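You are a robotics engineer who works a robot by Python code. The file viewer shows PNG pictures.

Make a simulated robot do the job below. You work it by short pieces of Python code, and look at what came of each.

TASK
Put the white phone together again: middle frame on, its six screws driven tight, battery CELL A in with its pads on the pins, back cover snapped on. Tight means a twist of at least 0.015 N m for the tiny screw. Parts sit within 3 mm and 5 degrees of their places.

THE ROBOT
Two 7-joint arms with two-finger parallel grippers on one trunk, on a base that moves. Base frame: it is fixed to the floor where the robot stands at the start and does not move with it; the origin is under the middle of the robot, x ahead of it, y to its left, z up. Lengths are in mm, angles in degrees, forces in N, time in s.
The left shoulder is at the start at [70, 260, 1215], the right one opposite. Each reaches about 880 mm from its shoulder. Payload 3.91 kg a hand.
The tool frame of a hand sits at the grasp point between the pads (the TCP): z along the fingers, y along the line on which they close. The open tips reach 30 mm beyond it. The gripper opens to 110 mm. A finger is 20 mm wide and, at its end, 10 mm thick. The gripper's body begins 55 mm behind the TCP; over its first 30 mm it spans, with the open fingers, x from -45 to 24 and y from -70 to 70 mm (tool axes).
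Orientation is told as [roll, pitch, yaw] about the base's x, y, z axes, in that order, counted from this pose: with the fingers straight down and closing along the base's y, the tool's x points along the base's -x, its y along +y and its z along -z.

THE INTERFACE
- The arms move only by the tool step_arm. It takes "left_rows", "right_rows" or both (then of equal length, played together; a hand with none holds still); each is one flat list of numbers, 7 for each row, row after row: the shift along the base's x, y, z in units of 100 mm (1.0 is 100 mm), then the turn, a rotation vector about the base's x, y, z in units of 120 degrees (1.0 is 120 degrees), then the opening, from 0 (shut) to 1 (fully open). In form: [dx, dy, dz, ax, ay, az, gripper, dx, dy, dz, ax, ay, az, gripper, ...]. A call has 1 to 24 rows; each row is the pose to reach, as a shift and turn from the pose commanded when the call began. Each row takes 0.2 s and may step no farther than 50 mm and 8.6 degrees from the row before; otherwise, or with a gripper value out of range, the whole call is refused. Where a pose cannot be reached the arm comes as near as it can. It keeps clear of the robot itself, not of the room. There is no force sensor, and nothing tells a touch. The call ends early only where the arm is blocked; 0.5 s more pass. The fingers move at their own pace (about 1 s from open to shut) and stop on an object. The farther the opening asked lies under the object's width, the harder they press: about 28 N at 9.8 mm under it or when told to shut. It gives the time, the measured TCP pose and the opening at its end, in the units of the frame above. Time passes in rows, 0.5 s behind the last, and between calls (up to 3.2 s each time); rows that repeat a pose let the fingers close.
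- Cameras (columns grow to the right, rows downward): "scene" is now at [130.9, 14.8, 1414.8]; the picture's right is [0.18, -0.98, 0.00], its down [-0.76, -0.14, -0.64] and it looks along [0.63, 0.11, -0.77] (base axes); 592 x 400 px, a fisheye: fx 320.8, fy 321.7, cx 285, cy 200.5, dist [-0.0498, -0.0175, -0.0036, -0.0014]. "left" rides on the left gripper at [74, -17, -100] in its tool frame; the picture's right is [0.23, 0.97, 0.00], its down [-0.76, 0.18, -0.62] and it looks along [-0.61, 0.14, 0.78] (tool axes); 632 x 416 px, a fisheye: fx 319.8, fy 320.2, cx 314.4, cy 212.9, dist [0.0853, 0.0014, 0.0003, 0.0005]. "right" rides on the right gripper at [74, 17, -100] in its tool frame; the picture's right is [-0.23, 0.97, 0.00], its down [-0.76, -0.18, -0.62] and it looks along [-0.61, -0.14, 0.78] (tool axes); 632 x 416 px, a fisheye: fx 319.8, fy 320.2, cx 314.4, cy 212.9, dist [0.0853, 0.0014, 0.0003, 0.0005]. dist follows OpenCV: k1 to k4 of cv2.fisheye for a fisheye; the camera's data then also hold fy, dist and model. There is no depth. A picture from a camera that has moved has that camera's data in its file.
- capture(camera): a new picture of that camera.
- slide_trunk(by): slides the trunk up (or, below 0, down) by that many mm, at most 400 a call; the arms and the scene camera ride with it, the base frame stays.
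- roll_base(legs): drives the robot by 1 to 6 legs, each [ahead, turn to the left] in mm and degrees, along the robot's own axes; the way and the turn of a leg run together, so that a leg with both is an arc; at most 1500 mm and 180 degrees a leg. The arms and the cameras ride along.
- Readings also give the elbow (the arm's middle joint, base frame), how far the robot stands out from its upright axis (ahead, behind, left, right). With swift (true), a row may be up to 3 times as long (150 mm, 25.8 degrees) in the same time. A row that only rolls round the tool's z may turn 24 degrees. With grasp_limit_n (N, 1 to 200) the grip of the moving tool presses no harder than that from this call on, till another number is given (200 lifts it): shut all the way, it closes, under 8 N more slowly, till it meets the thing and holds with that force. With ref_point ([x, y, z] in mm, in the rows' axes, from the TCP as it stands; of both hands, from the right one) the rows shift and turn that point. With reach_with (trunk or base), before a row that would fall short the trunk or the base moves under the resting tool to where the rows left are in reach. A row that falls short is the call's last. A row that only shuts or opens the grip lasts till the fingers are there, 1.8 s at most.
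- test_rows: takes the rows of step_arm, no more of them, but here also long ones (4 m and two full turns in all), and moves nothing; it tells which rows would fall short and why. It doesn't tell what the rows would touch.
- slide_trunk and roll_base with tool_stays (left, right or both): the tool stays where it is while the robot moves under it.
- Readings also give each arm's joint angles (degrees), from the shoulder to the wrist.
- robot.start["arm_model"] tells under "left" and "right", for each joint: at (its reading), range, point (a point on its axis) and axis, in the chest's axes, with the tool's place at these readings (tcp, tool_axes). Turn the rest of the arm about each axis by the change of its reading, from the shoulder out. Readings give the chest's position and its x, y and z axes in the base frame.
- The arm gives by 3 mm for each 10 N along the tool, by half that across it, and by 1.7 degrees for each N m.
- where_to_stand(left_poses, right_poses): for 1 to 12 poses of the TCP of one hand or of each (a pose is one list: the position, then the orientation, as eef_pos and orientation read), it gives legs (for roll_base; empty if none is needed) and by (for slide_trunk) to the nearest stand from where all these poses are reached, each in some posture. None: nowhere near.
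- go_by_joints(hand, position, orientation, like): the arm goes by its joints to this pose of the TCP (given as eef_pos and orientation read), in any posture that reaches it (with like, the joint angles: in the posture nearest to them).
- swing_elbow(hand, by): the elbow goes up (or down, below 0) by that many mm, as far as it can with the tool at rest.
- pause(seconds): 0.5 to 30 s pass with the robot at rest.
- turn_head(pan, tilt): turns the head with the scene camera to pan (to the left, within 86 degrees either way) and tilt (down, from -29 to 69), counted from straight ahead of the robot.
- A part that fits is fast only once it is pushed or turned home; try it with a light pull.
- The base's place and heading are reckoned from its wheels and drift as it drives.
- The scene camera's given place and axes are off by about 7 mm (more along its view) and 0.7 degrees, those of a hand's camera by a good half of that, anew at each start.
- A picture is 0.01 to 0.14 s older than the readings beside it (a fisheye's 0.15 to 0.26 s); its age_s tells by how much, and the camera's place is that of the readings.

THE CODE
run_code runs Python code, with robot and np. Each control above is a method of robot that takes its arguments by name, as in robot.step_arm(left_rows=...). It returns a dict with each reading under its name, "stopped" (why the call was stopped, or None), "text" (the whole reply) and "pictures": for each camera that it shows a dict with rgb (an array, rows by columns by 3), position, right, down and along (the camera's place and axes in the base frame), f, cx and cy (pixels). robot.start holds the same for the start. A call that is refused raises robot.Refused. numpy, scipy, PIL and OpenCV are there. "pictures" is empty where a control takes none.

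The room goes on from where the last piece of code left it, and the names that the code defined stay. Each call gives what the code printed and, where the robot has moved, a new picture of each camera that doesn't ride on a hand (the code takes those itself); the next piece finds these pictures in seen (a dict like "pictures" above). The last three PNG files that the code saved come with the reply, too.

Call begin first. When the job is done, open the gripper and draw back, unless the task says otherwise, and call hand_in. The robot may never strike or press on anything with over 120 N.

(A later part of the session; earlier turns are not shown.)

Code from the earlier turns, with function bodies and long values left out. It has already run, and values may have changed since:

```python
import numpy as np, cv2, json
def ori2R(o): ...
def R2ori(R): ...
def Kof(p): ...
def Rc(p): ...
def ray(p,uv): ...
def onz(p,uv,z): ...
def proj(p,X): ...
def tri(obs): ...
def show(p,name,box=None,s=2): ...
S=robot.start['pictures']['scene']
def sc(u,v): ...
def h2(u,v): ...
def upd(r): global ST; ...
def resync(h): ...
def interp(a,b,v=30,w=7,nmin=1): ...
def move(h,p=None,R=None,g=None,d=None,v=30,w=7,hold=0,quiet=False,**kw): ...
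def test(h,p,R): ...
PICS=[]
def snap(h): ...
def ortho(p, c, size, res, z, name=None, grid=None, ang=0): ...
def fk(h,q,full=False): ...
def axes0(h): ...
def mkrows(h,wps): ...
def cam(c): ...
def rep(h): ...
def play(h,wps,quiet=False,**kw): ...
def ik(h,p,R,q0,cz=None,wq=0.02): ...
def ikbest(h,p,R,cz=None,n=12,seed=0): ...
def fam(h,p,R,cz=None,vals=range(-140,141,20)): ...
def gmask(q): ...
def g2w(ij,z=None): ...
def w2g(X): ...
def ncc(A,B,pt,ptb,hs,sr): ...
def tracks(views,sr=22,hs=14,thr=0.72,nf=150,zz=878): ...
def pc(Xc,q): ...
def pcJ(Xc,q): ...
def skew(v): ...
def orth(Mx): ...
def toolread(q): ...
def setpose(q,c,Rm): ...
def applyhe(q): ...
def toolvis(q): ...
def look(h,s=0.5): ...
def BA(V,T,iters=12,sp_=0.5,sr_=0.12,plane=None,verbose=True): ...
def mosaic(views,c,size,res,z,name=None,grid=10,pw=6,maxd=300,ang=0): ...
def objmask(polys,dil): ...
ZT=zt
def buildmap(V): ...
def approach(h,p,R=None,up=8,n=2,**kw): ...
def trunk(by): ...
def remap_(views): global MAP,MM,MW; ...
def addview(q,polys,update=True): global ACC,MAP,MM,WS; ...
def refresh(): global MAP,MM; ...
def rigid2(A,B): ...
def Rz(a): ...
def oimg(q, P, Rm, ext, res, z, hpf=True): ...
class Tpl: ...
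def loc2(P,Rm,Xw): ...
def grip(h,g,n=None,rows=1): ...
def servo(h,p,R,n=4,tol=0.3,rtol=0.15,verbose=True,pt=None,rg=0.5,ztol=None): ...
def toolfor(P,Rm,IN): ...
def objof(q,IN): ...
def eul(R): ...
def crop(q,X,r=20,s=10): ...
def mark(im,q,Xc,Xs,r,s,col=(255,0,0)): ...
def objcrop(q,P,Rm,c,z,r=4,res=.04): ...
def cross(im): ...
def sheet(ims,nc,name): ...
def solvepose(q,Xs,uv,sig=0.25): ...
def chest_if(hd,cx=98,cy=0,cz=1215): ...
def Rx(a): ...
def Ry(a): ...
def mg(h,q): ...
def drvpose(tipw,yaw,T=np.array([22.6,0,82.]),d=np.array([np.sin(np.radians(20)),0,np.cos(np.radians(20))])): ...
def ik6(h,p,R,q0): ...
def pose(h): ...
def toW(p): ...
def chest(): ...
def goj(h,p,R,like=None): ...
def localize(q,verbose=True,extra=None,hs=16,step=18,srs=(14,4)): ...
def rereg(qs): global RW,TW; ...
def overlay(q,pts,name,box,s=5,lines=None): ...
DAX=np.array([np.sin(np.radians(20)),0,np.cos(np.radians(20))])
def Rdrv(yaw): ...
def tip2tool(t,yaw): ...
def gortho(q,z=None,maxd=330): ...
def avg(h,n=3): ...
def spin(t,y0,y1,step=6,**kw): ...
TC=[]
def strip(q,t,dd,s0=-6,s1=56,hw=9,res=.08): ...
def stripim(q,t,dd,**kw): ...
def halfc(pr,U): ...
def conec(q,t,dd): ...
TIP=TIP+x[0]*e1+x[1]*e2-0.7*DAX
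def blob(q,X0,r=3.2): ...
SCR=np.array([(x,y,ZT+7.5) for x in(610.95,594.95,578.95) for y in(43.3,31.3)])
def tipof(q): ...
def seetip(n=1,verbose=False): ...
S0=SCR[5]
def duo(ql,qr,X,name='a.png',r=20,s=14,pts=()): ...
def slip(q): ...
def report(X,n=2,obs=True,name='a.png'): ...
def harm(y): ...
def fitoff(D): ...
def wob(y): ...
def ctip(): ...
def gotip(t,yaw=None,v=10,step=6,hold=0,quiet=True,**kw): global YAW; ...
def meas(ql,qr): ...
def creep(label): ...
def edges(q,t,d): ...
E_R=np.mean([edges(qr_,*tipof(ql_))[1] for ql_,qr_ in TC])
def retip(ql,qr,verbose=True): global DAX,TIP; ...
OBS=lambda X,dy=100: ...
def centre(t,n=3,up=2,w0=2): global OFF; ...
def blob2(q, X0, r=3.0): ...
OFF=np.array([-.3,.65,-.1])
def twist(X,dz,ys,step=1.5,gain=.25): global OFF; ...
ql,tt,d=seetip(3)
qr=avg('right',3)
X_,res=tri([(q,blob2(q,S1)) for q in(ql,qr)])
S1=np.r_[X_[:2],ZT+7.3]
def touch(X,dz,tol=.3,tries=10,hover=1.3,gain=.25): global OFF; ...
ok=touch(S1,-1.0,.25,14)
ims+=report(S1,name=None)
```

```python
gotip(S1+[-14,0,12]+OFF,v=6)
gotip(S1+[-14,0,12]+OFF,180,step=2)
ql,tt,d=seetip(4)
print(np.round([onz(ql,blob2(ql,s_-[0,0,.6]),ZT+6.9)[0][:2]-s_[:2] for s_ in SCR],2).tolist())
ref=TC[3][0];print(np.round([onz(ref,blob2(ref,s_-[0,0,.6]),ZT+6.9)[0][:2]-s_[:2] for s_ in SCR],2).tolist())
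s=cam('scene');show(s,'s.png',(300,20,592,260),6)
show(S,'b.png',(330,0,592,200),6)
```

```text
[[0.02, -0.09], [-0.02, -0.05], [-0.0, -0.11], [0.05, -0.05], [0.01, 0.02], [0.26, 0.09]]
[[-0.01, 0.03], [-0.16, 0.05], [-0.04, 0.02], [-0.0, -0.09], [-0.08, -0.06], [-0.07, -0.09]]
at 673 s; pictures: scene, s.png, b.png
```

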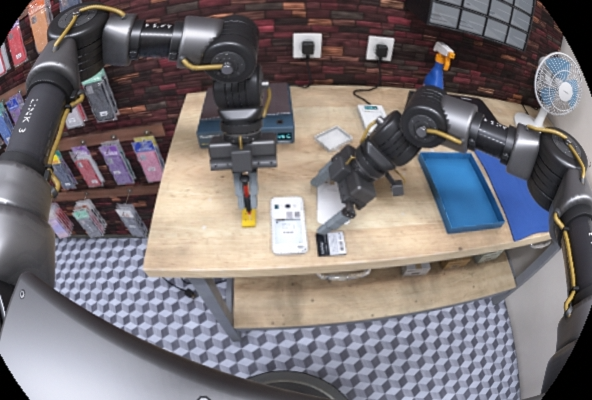

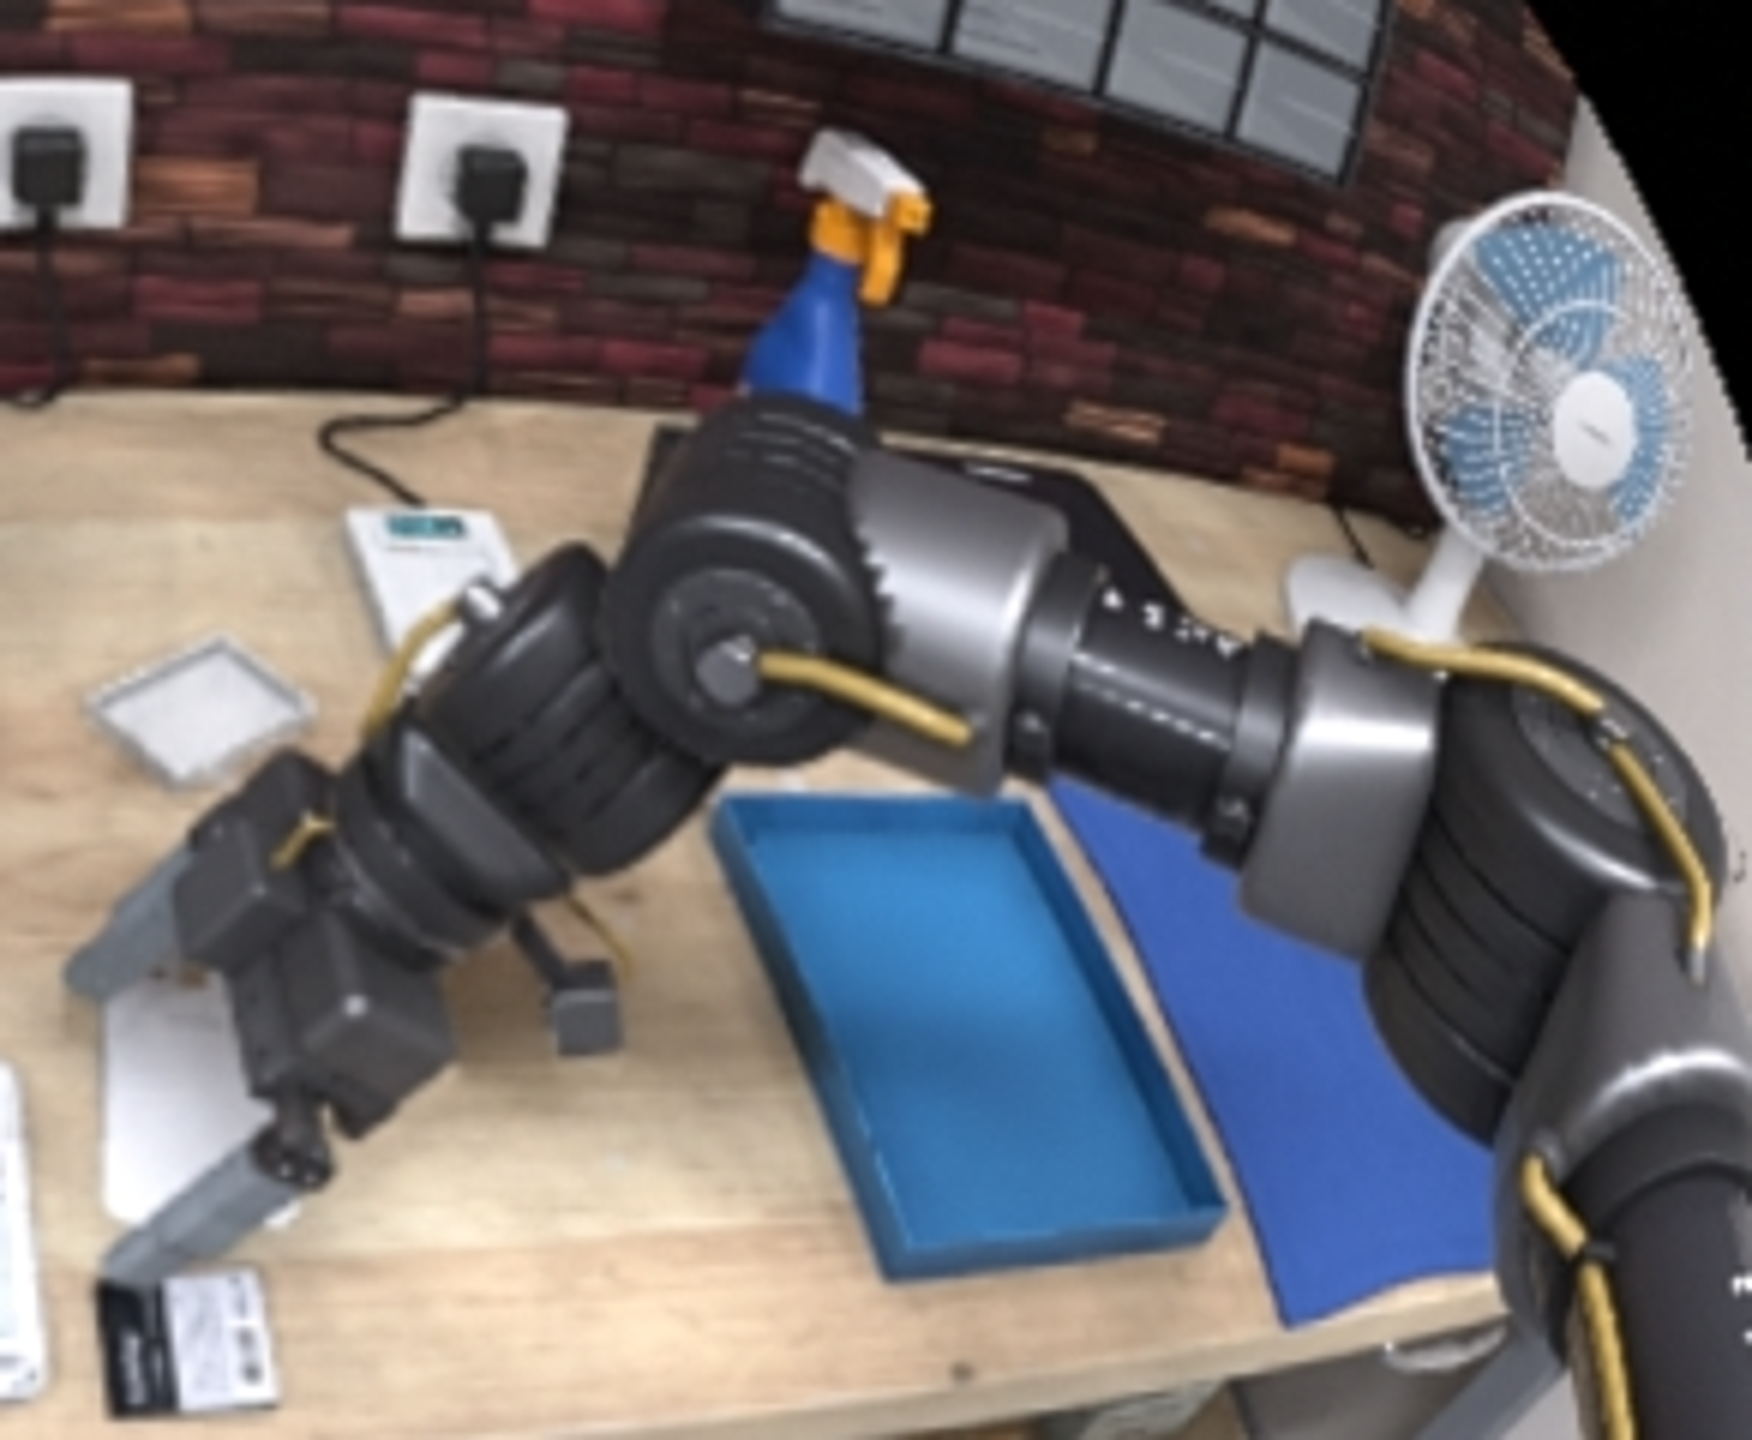

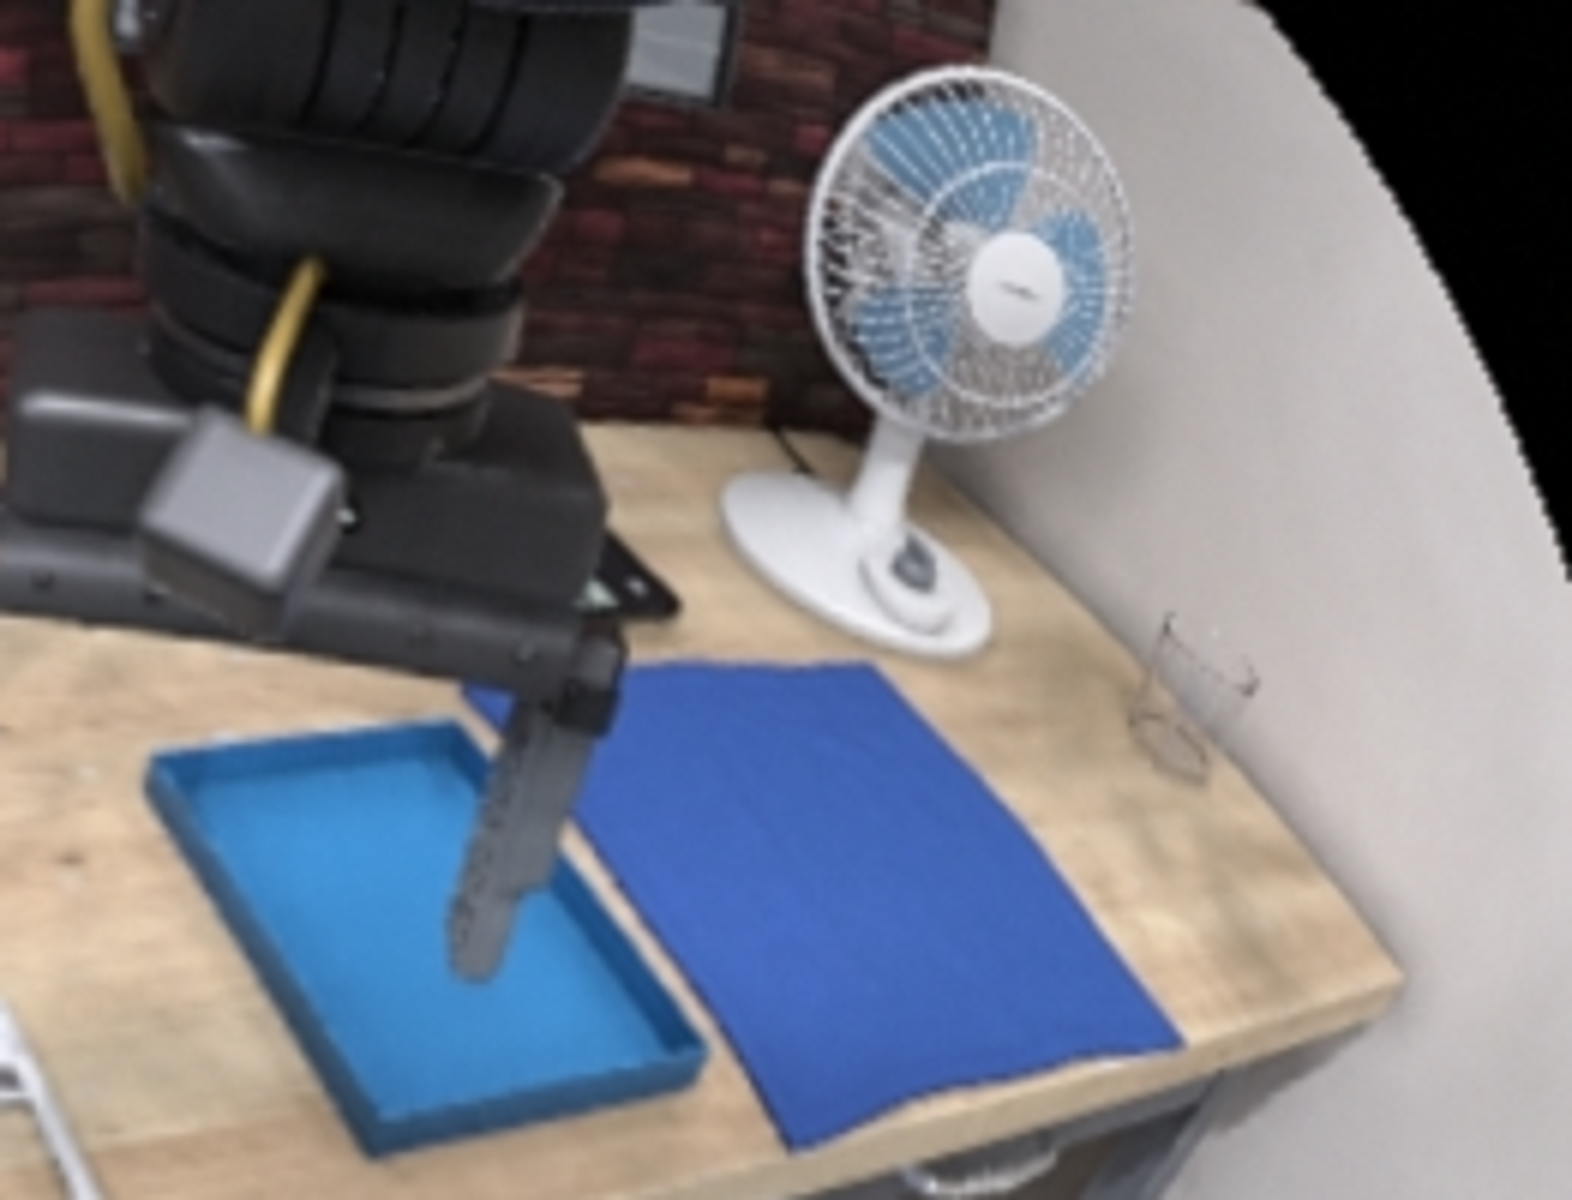

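```python
move('right',*OBS(S0),v=15,quiet=True)
gotip(S1+[0,0,9]+OFF,v=6)
ql,tt,d=seetip(3);qr=avg('right',3);localize(qr,False);retip(ql,qr)
S1=np.r_[S0[:2]+[.24,.13],ZT+7.2]
ims=[]
for k in range(3):
    ok=touch(S1,-0.7,.35,8)
    upd(robot.pause(seconds=1))
    gotip(S1+[0,0,14]+OFF,v=40)
    ql,tt,d=seetip(2);qr=avg('right',2);localize(qr,False);ims+=duo(ql,qr,S1+[0,0,6],None,r=20,s=9,pts=[tt,S1])
sheet(ims[0::2]+ims[1::2],3,'a.png')
```

```text
retip [ 0.29 -0.15 -0.04] TIP [25.46  0.26 79.8 ] tilt 22.54 own e 33.65
 touch [-0.    0.78 -0.23]
 touch [-0.45  1.06 -0.27]
 touch [-0.11  0.11 -0.25]
 touch [-0.02  0.58 -0.22]
 touch [-0.37  0.84 -0.23]
 touch [ 0.19  0.09 -0.25]
 touch [-0.2   0.21 -0.09]
at 700 s; pictures: scene, a.png
```

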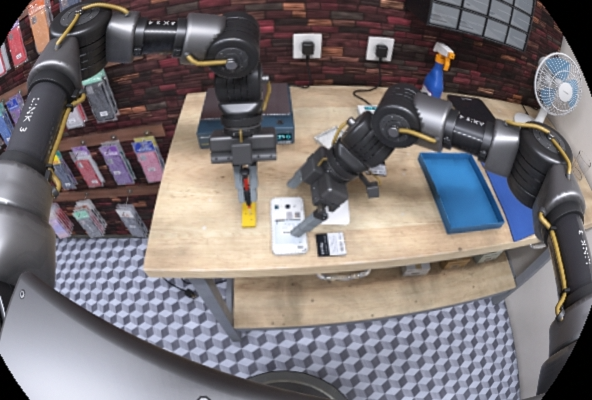

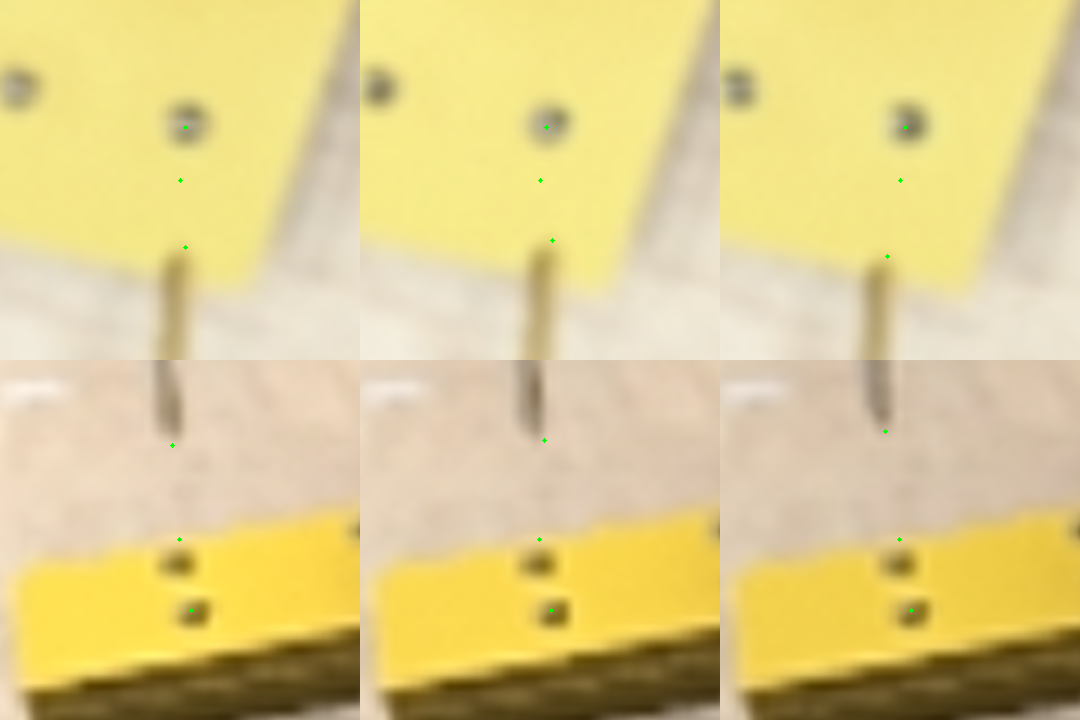

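```python
ql,tt,d=seetip(4);qr=avg('right',4);localize(qr,False)
print(edges(ql,tt,d)[:2],edges(qr,tt,d)[:2])
sheet([stripim(qr,tt,d,s1=46,s0=-5,hw=7,res=.055),stripim(ql,tt,d,s1=46,s0=-5,hw=7,res=.055),stripim(ql,tt,d,s1=110,s0=-5,hw=15,res=.124)],3,'a.png')
```

```text
(np.float64(0.050812809267159365), np.float64(33.65537089819484)) (np.float64(-0.007720381198410564), np.float64(37.30883875348977))
at 701 s; pictures: scene, a.png
```

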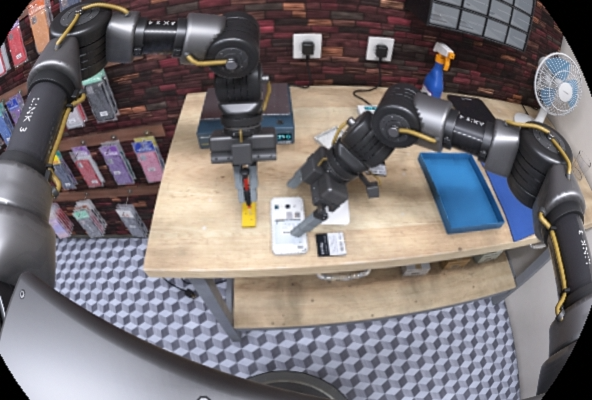

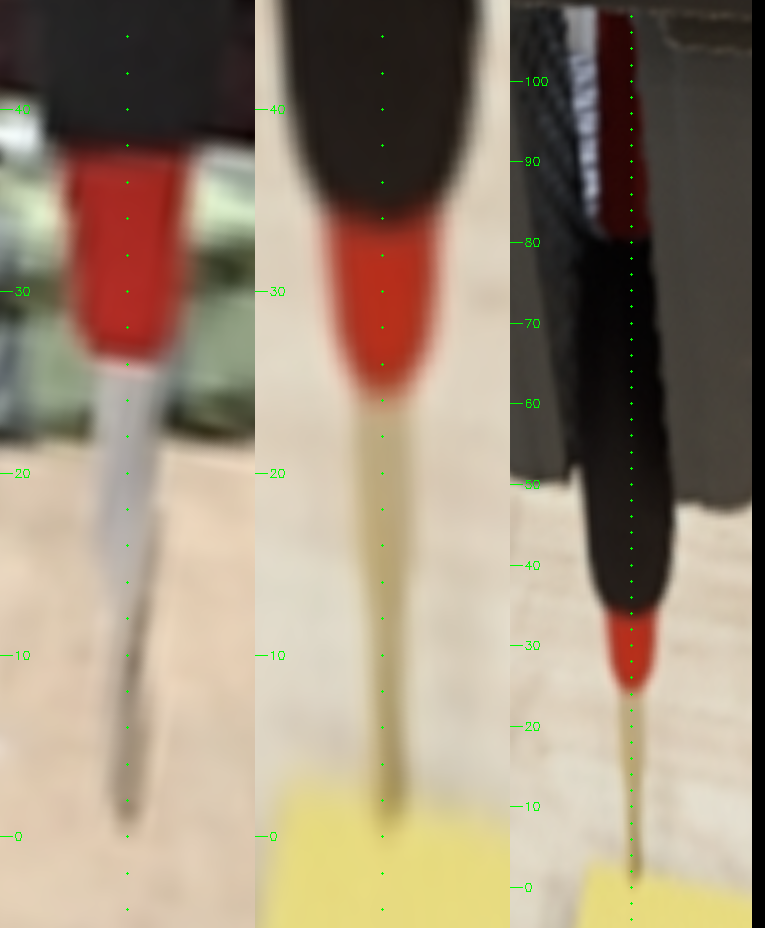

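```python
def shaftc(q,t,d,s0=2.5,s1=8):
    im,S_,U,n=strip(q,t,d,s0=s0,s1=s1,hw=5);pr=np.log(im.astype(float)+10).mean(0);c=0.
    for it in range(3):
        l=(U>c-3.2)&(U<c-2.2);r=(U>c+2.2)&(U<c+3.2)
        bg=pr[l].mean(0)+(pr[r].mean(0)-pr[l].mean(0))*((U-(c-2.7))/5.4)[:,None]
        df=np.linalg.norm(pr-bg,axis=1)*(np.abs(U-c)<2.1);w=np.clip(df/df.max()-.2,0,.35);c=(w*U).sum()/w.sum()
    return c,df.max(),n
print([np.round([shaftc(q_,*tipof(ql))[:2] for q_ in(ql,qr)],2)])
def retip(ql,qr,verbose=True,useR=True):
    # axis through the cone centre (s=30) and the shaft (s=5), both cameras
    global TIP,DAX
    T0=TIP.copy()
    for it in range(2):
        t,d=tipof(ql);p_,R_=toolvis(ql);e1=np.cross([0,1,0],DAX);e1/=np.linalg.norm(e1);e2=np.cross(DAX,e1)
        c1,s1,n1=edges(qr,t,d);c2,s2,n2=edges(ql,t,d);n1=R_.T@n1;n2=R_.T@n2;Nn=np.array([[n1@e1,n1@e2],[n2@e1,n2@e2]])
        xc=np.linalg.solve(Nn,[c1,c2]);a1=shaftc(qr,t,d);a2=shaftc(ql,t,d);xs=np.linalg.solve(Nn,[a1[0],a2[0]])
        xt=xc*62/32;xt=np.array([.5*xt[0]+.5*xs[0]*62/57,xs[1]+(xs[1]-xc[1])*.2])
        cone=TIP-30*DAX+e1*xc[0]+e2*xc[1];tip=TIP+e1*xt[0]+e2*xt[1];Dn=(tip-cone)/np.linalg.norm(tip-cone)
        DAX=DAX+.5*(Dn-DAX)+.5*e1*xt[0]/62;DAX/=np.linalg.norm(DAX);TIP=tip-(s1-E_R)*DAX*.8
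    t,d=tipof(ql)
    if verbose: print('retip',np.round(TIP-T0,2),'TIP',np.round(TIP,2),'DAX',np.round(np.degrees(np.arcsin(DAX[:2])),2),'res cone',np.round([edges(q_,t,d)[0] for q_ in(qr,ql)],2),'shaft',np.round([shaftc(q_,t,d)[:2] for q_ in(qr,ql)],2).tolist(),'own e %.2f'%edges(ql,t,d)[1])
S2=np.r_[SCR[3][:2],ZT+7.15]
gotip(S2+[0,0,9]+OFF,v=6)
ql,tt,d=seetip(4);qr=avg('right',4);localize(qr,False);retip(ql,qr);tt,d=tipof(ql)
sheet([stripim(qr,tt,d,s1=40,s0=-5,hw=7,res=.055),stripim(ql,tt,d,s1=40,s0=-5,hw=7,res=.055)],2,'b.png')
ok=touch(S2,-0.7,.25,14);ims=report(S2,name=None)
gotip(S2+[0,0,14]+OFF,v=40);ql,tt,d=seetip(2);qr=avg('right',2);localize(qr,False);ims+=duo(ql,qr,S2+[0,0,6],None,pts=[tt,S2]);sheet(ims,2,'a.png')
```

```text
[array([[0.37, 0.63],
       [0.09, 0.55]])]
retip [ 0.8  -0.63 -0.17] TIP [26.26 -0.37 79.63] DAX [23.26 -0.71] res cone [ 0.02 -0.12] shaft [[-0.02, 0.69], [-0.02, 0.63]] own e 34.18
 touch [ 0.28 -0.51 -0.44]
 touch [-0.43 -0.45 -0.45]
 touch [ 0.58 -1.2  -0.49]
 touch [ 0.7  -1.01 -0.36]
 touch [-0.2   0.52 -0.42]
 touch [ 0.37 -0.44 -0.42]
 touch [-0.32  0.88 -0.45]
 touch [-0.38 -0.2  -0.44]
 touch [-0.02 -0.19 -0.43]
tip [-0.02 -0.2  -0.46] cmd [ 0.   0.  -0.7] tilt [0.1  0.18] slip [-0.08 34.33] w 11.1 J7 -3.2
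at 722 s; pictures: scene, b.png, a.png
```

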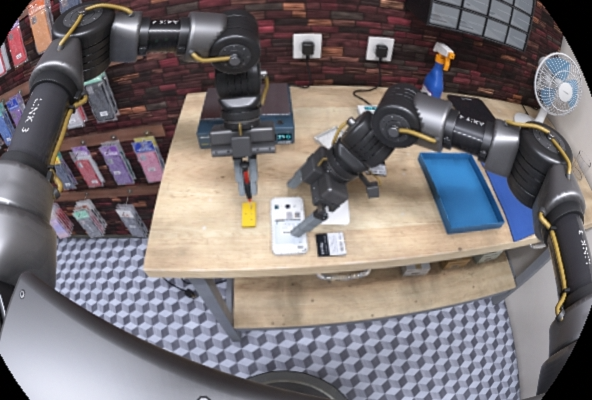

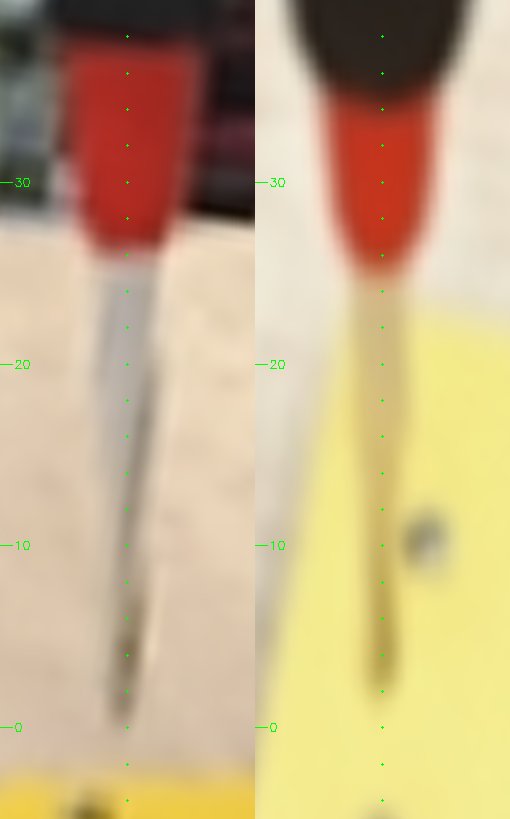

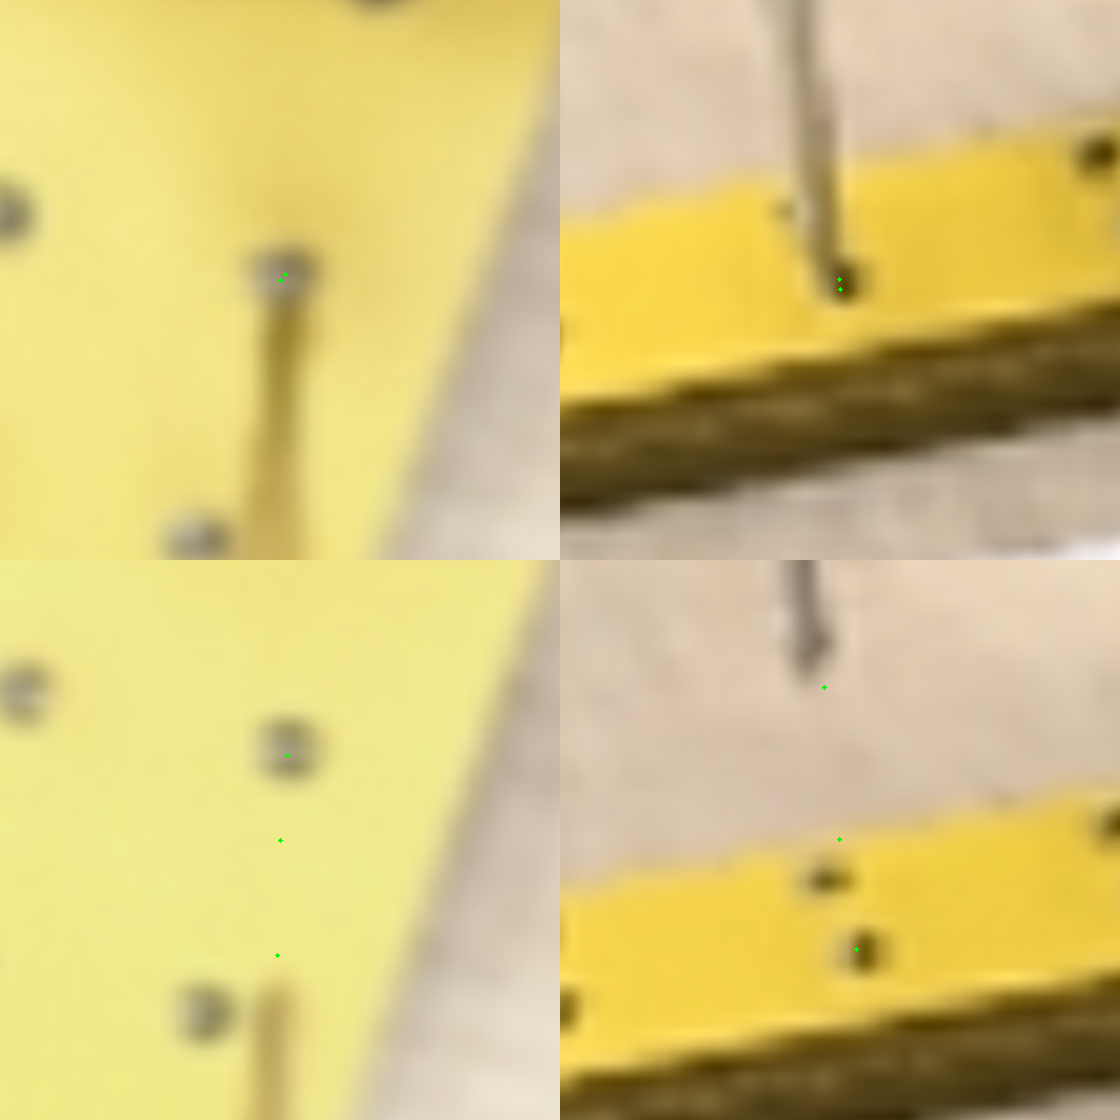

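```python
def resid(q):
    out=[]
    for s_ in SCR[[1,3]] if q['cam']=='right' else SCR[:4]:
        X_=np.r_[s_[:2],ZT+6.9];u=blob2(q,X_);r=ray(q,u)[0];dv=X_-q['position'];e=r*(dv@r)-dv;out.append(e)
    return np.round(np.mean(out,0),2)
for q in PICS[-34:]:
    if q['cam']=='right': print(q['id'],np.round(q['position'],2),np.round(R2ori(toolvis(q)[1]),2),q['ninl'],resid(q))
pairs=[(PICS[i-1],PICS[i]) for i in range(len(PICS)-34,len(PICS)) if PICS[i]['cam']=='right']
for a,b in pairs:
    t,d=tipof(a);print(a['id'],np.round(t-S2,1),resid(a),'R cone',np.round(edges(b,t,d)[:2],2),'R shaft',np.round(shaftc(b,t,d)[:2],2),'L cone',np.round(edges(a,t,d)[:2],2))
sheet([stripim(b,*tipof(a),s1=44,s0=-5,hw=7,res=.06) for a,b in pairs],8,'a.png')
```

```text
309 [ 571.82 -232.52  965.92] [  0.22 -34.79  89.92] 35 [-0.34  0.18  0.44]
312 [ 571.34 -182.16  965.6 ] [  0.19 -34.83  89.9 ] 78 [0.01 0.06 0.18]
317 [ 571.45 -182.16  965.57] [  0.19 -34.84  89.91] 82 [-0.    0.07  0.19]
322 [ 571.5  -182.19  965.58] [  0.2  -34.83  89.91] 80 [-0.06  0.07  0.16]
325 [ 571.44 -182.15  965.6 ] [  0.2  -34.82  89.9 ] 79 [-0.06  0.08  0.18]
327 [ 571.42 -182.21  965.52] [  0.18 -34.86  89.94] 81 [-0.05  0.06  0.14]
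329 [ 571.33 -182.16  965.67] [  0.19 -34.82  89.9 ] 80 [-0.04  0.05  0.12]
340 [ 571.35 -182.23  965.63] [  0.18 -34.84  89.94] 82 [-0.13  0.26  0.68]
342 [ 571.4  -182.21  965.6 ] [  0.2  -34.83  89.91] 73 [-0.05  0.05  0.11]
308 [-14.6  -1.    5.7] [-0.    0.01  0.  ] R cone [-0.71 37.64] R shaft [-0.49  0.71] L cone [-0.22 34.16]
311 [-15.4   1.4   9.3] [ 0.   -0.05  0.  ] R cone [-0.41 37.25] R shaft [-0.4   0.76] L cone [-0.17 34.19]
316 [-14.3   0.1  13.7] [-0.01 -0.05  0.01] R cone [-0.33 37.37] R shaft [-0.4   0.58] L cone [-0.12 34.18]
321 [-13.3  -0.1  14.1] [-0.01 -0.08  0.01] R cone [-0.98 37.14] R shaft [-1.06  0.66] L cone [-0.11 34.17]
324 [-14.6   1.2  14.6] [ 0.01 -0.07 -0.  ] R cone [-0.44 37.34] R shaft [-0.66  0.56] L cone [-0.13 34.19]
326 [-14.7   1.2  14.6] [-0.01 -0.05  0.01] R cone [-0.42 37.43] R shaft [-0.63  0.55] L cone [-0.12 34.2 ]
328 [1.1 0.2 8.7] [-0.03 -0.02  0.03] R cone [ 0.02 37.12] R shaft [-0.02  0.69] L cone [-0.12 34.18]
339 [-0.  -0.2 -0.5] [-0.02 -0.11  0.02] R cone [-0.21 37.26] R shaft [-0.56  0.63] L cone [-0.09 34.23]
341 [ 0.3 -0.2 14.1] [-0.03  0.01  0.01] R cone [-0.19 37.22] R shaft [-0.25  0.77] L cone [-0.12 34.19]
at 722 s; pictures: a.png
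```

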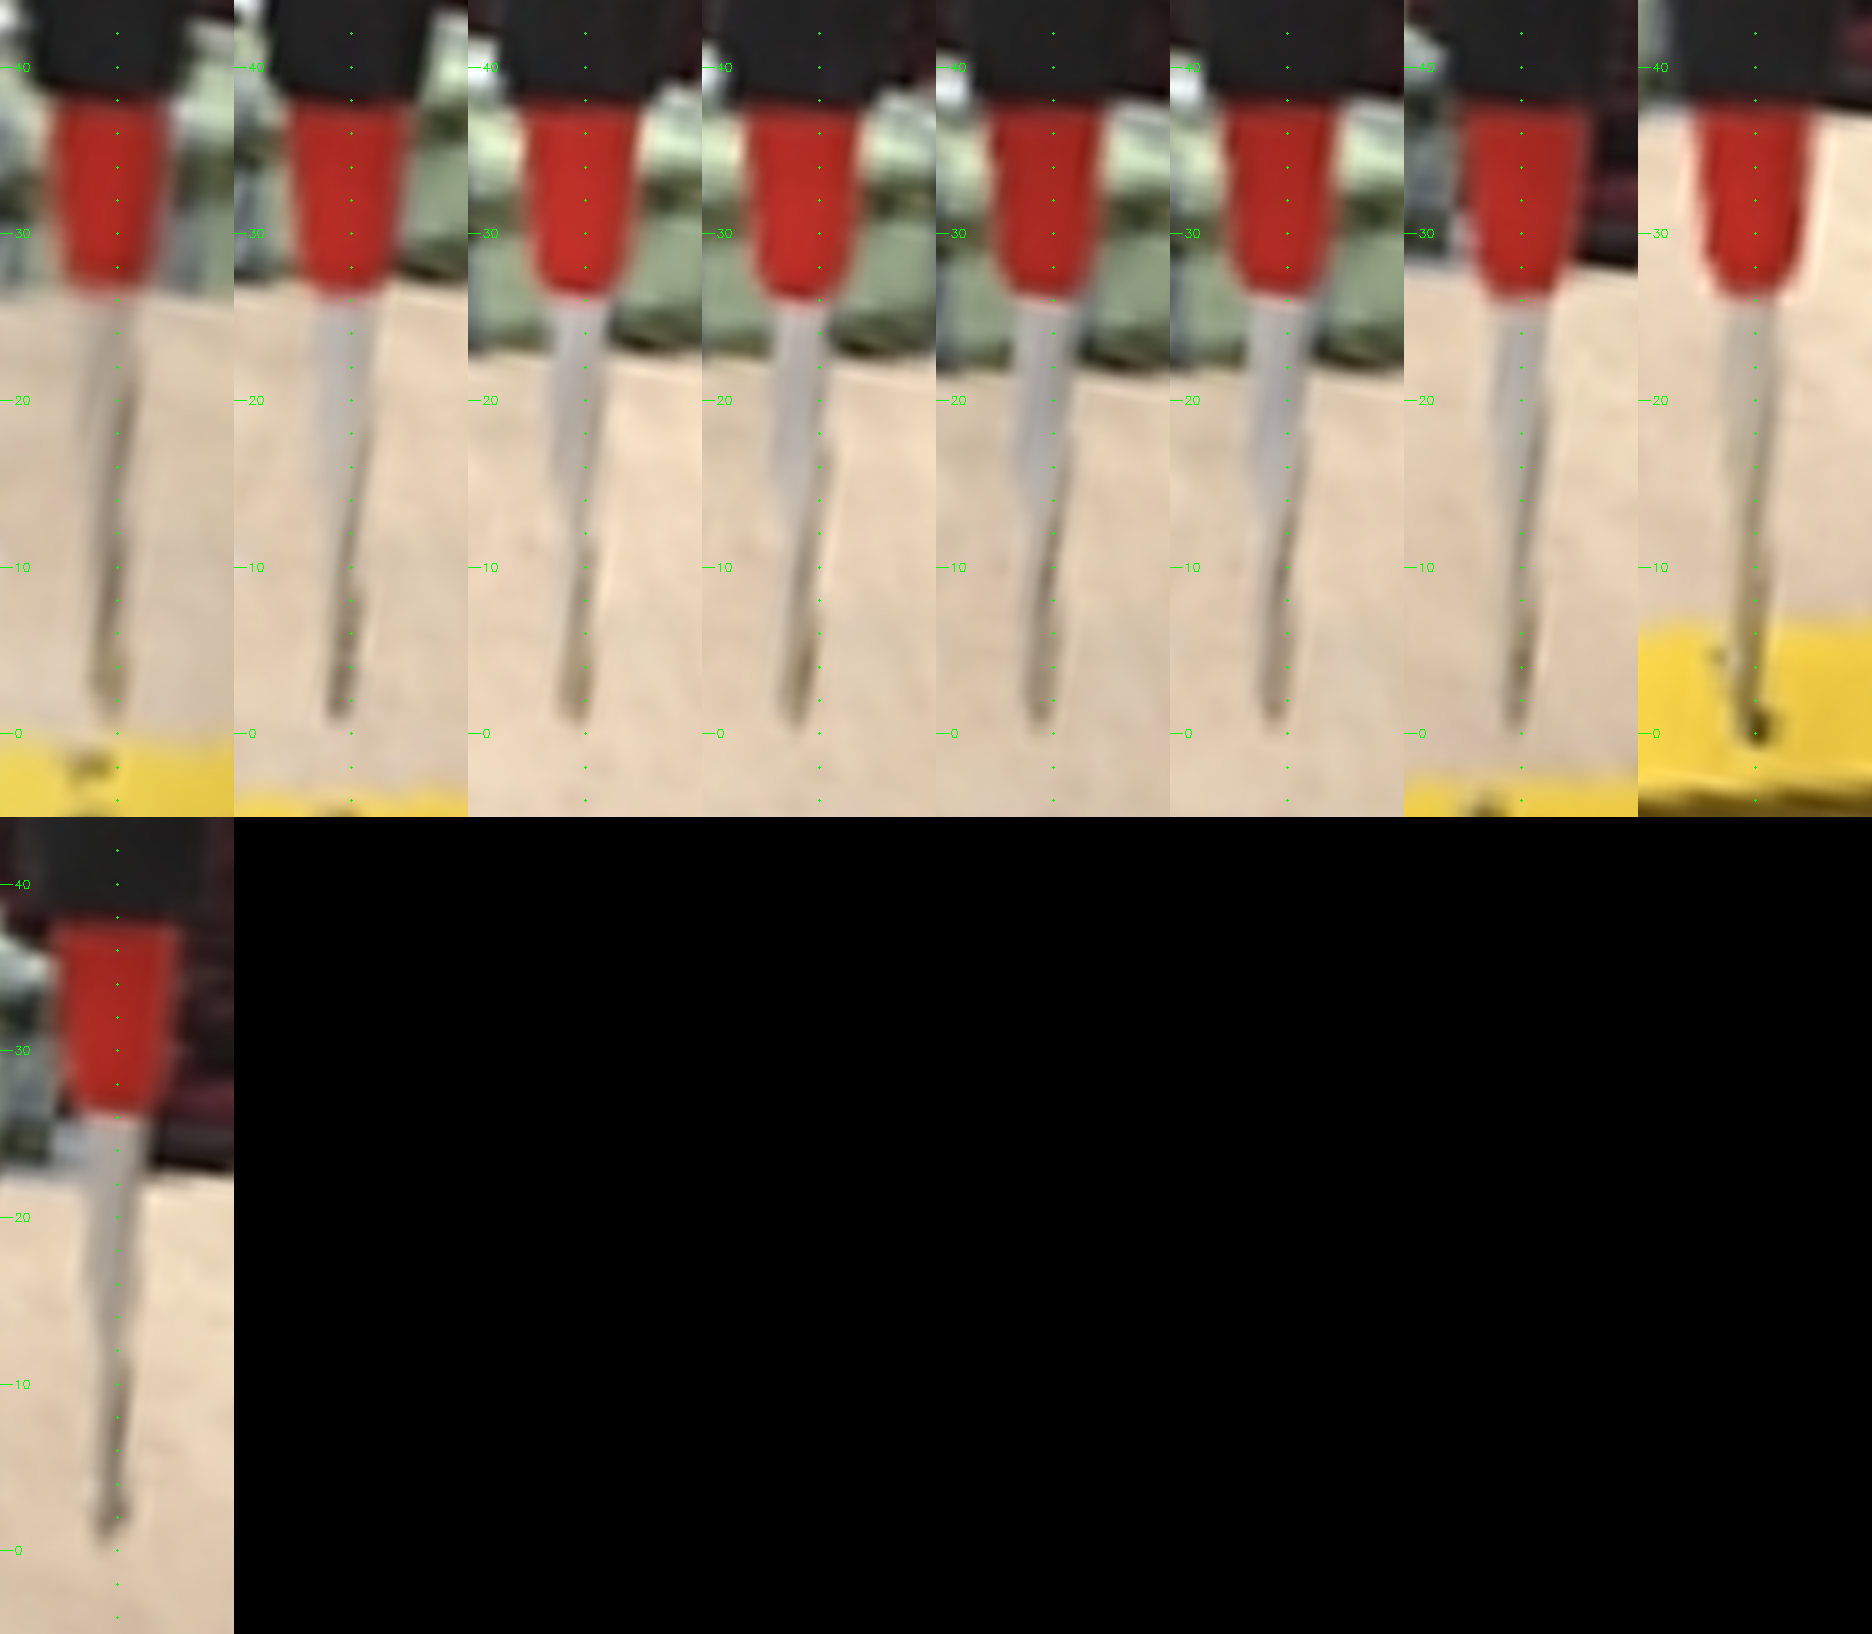

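```python
def both(n=3,wait=1.0):
    upd(robot.pause(seconds=wait))
    ql=applyhe(snap('left'));qr=applyhe(snap('right'));L_=[ql['rgb'].astype(np.float32)];R_=[qr['rgb'].astype(np.float32)]
    for i in range(n-1): L_.append(cam('left')['rgb'].astype(np.float32));R_.append(cam('right')['rgb'].astype(np.float32))
    ql['rgb']=np.clip(np.mean(L_,0)+.5,0,255).astype(np.uint8);qr['rgb']=np.clip(np.mean(R_,0)+.5,0,255).astype(np.uint8)
    localize(ql,False);localize(qr,False);return ql,qr
def tipmeas(ql,qr):
    t,d=tipof(ql);return np.r_[edges(qr,t,d)[:2],shaftc(qr,t,d)[0],edges(ql,t,d)[:2],shaftc(ql,t,d)[0]]
def settip(dx=0,dy=0,du=0,cy=None):
    # move the model tip by dx,dy (pivot at s=62) and du along the axis
    global TIP,DAX
    e1=np.cross([0,1,0],DAX);e1/=np.linalg.norm(e1);e2=np.cross(DAX,e1)
    TIP=TIP+e1*dx+e2*dy+du*DAX;DAX=DAX+(e1*dx+e2*dy)/62;DAX/=np.linalg.norm(DAX)
settip(dx=-.65)
ms=[]
for k,dv in enumerate(([0,0,9],[3,0,6],[-3,0,11],[5,0,4])):
    gotip(S2+dv+OFF,v=5);ql,qr=both();ms.append(tipmeas(ql,qr));print(np.round(ms[-1],2))
print(np.round(np.mean(ms,0),2))
```

```text
[ 0.18 37.48  0.55 -0.18 33.94 -0.16]
[ 0.05 37.35  0.27 -0.2  33.92 -0.16]
[-0.   37.64  0.29 -0.18 33.95  0.25]
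[ 0.15 37.41  0.23 -0.15 33.9  -0.1 ]
[ 0.09 37.47  0.33 -0.18 33.93 -0.04]
at 729 s; pictures: scene
```

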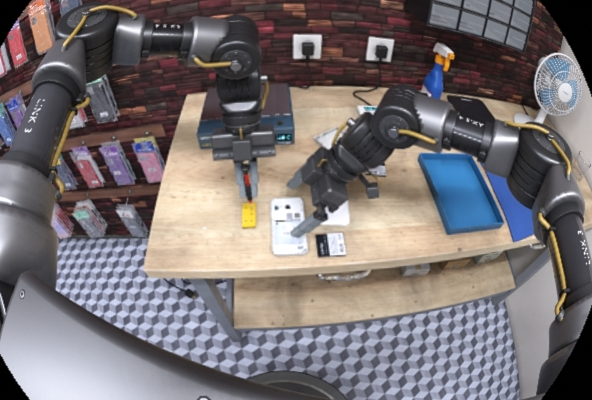

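```python
settip(dx=.15,du=-.37);TIP=TIP+[0,.14,0]
print(TIP,DAX)
S2=np.r_[SCR[3][:2],ZT+7.1]
ok=touch(S2,-1.0,.25,12)
q=twist(S2,-1.4,[195,210,225,240,255,270,282],step=1.5,gain=.2)
gotip(S2+[0,0,-.3]+OFF);q,tt,d=seetip();print(tt-S2)
gotip(S2+[0,0,14]+OFF,v=40);ql,qr=both();tt,d=tipof(ql);duo(ql,qr,S2+[0,0,6],pts=[tt,S2]);
```

```text
[25.657 -0.226 79.485] [ 0.387 -0.012  0.922]
 touch [-0.58 -0.06 -0.02]
 touch [-0.75 -0.04 -0.04]
 touch [-0.04  0.13 -0.03]
195 [ 0.39 -0.16 -0.03] own [-0.04 33.57]
210 [ 0.61  0.13 -0.02] own [ 0.   33.52]
225 [ 0.12 -0.26 -0.05] own [ 0.05 33.49]
240 [ 0.29 -0.6  -0.06] own [ 0.01 33.45]
255 [-0.7  -0.28  0.03] own [-0.01 33.43]
270 [-0.51 -0.3  -0.18] own [ 0.07 33.48]
282 [-0.24  0.03 -0.31] own [ 0.06 33.43]
[-0.019  0.223 -0.408]
at 757 s; pictures: scene, a.png
```

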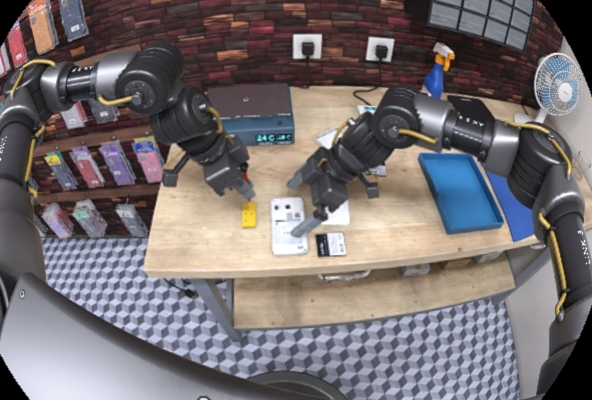

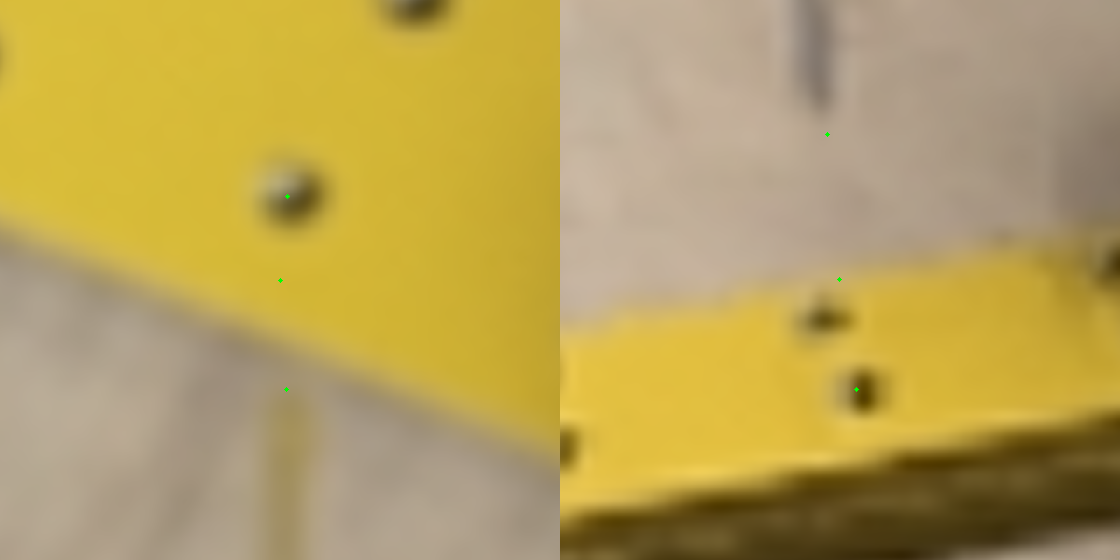

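```python
gotip(S2+[0,0,6]+OFF,270,step=2)
move('right',[S2[0]+14,S2[1]-60,ZT+36],[0,-45,90],v=10,quiet=True)
move('right',[S2[0]+14,S2[1]-36,ZT+34],[0,-45,90],v=6,quiet=True)
ims=[]
for k in range(2):
    ok=touch(S2,-.8,.35,8)
    for dz in(-.8,.4,1.5,2.6,4):
        if dz>-.5: gotip(S2+[0,0,dz]+OFF)
        ql,qr=both(3,.5);tt,d=tipof(ql);print(np.round(tt-S2,2),end=' ')
        ims.append(mark(crop(qr,S2+[0,0,1],13,14),qr,S2+[0,0,1],[tt],13,14,(0,255,0))[::-1,::-1])
sheet(ims,5,'a.png')
```

```text
touch [-0.3  -0.11  0.42]
[-0.33 -0.07  0.31] [-0.29 -0.1   0.28] [-0.36 -0.16  2.29] [-0.41  0.84  3.29] [-0.53 -0.3   4.24]  touch [ 0.26 -0.25  0.02]
 touch [-0.12  0.03 -0.08]
[-0.13  0.05 -0.06] [-0.34  1.12 -0.07] [-0.38  0.02  1.79] [-0.38  0.07  1.79] [-0.51  0.1   3.76]
at 775 s; pictures: scene, a.png
```

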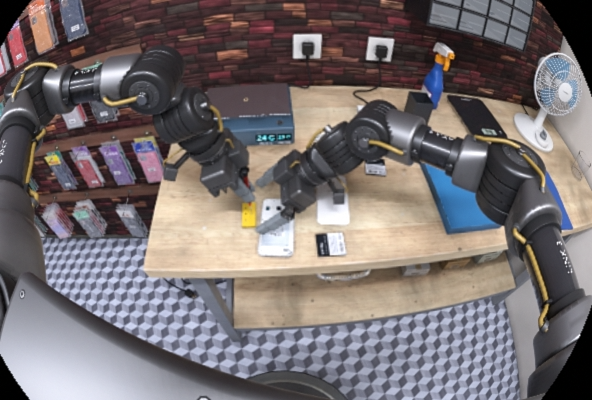

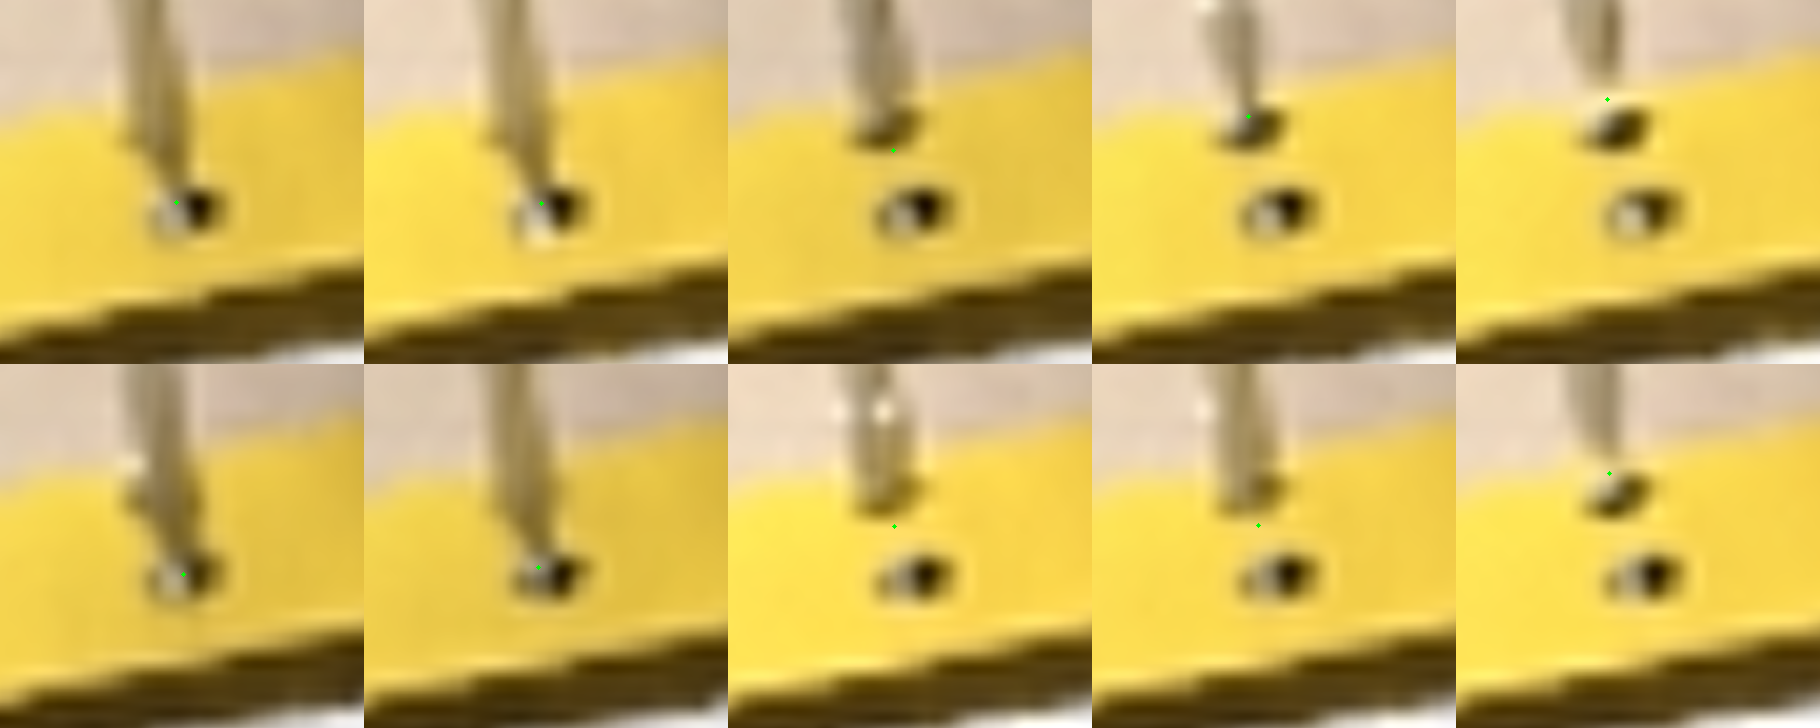

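```python
move('right',d=[0,0,25],v=5)
gotip(S2+[0,0,40]+OFF,v=15);gotip([600,200,ZT+90],250,v=20,step=2)
move('right',[590,-30,ZT+90],[0,-20,110],v=15,quiet=True)
move('right',[590,-30,ZT+65],[0,0,180],v=15)
q=avg('right',2);localize(q);show(q,'a.png');mosaic([q],(570,-20),(170,170),.17,ZT+7.2,'o.png',10);
```

```text
right t 776.6 pos [606.4  -3.9 938. ] ori [ -0.1 -44.9  90.1] w 110.2 err [-2.56  0.79 -1.46] [-0.1  -0.07  0.02] J [82.2, 0.1, -95.6, 74.1, -44.4, 18.7, 60.2]
right t 784.5 pos [588.9 -29.6 944.7] ori [  0.2  -0.2 179.9] w 110.2 err [-1.08  0.39 -0.76] [-0.2   0.2  -0.11] J [102.8, -23.8, -117.9, 66.2, -63.8, 23.9, -15.5]
loc right n 348 inl 334 med 0.08 tcp [588.29 -29.74 943.49] ori [  0.12  -0.29 179.94] vs read [-0.78 -0.03 -0.88]
at 785 s; pictures: scene, a.png, o.png
```

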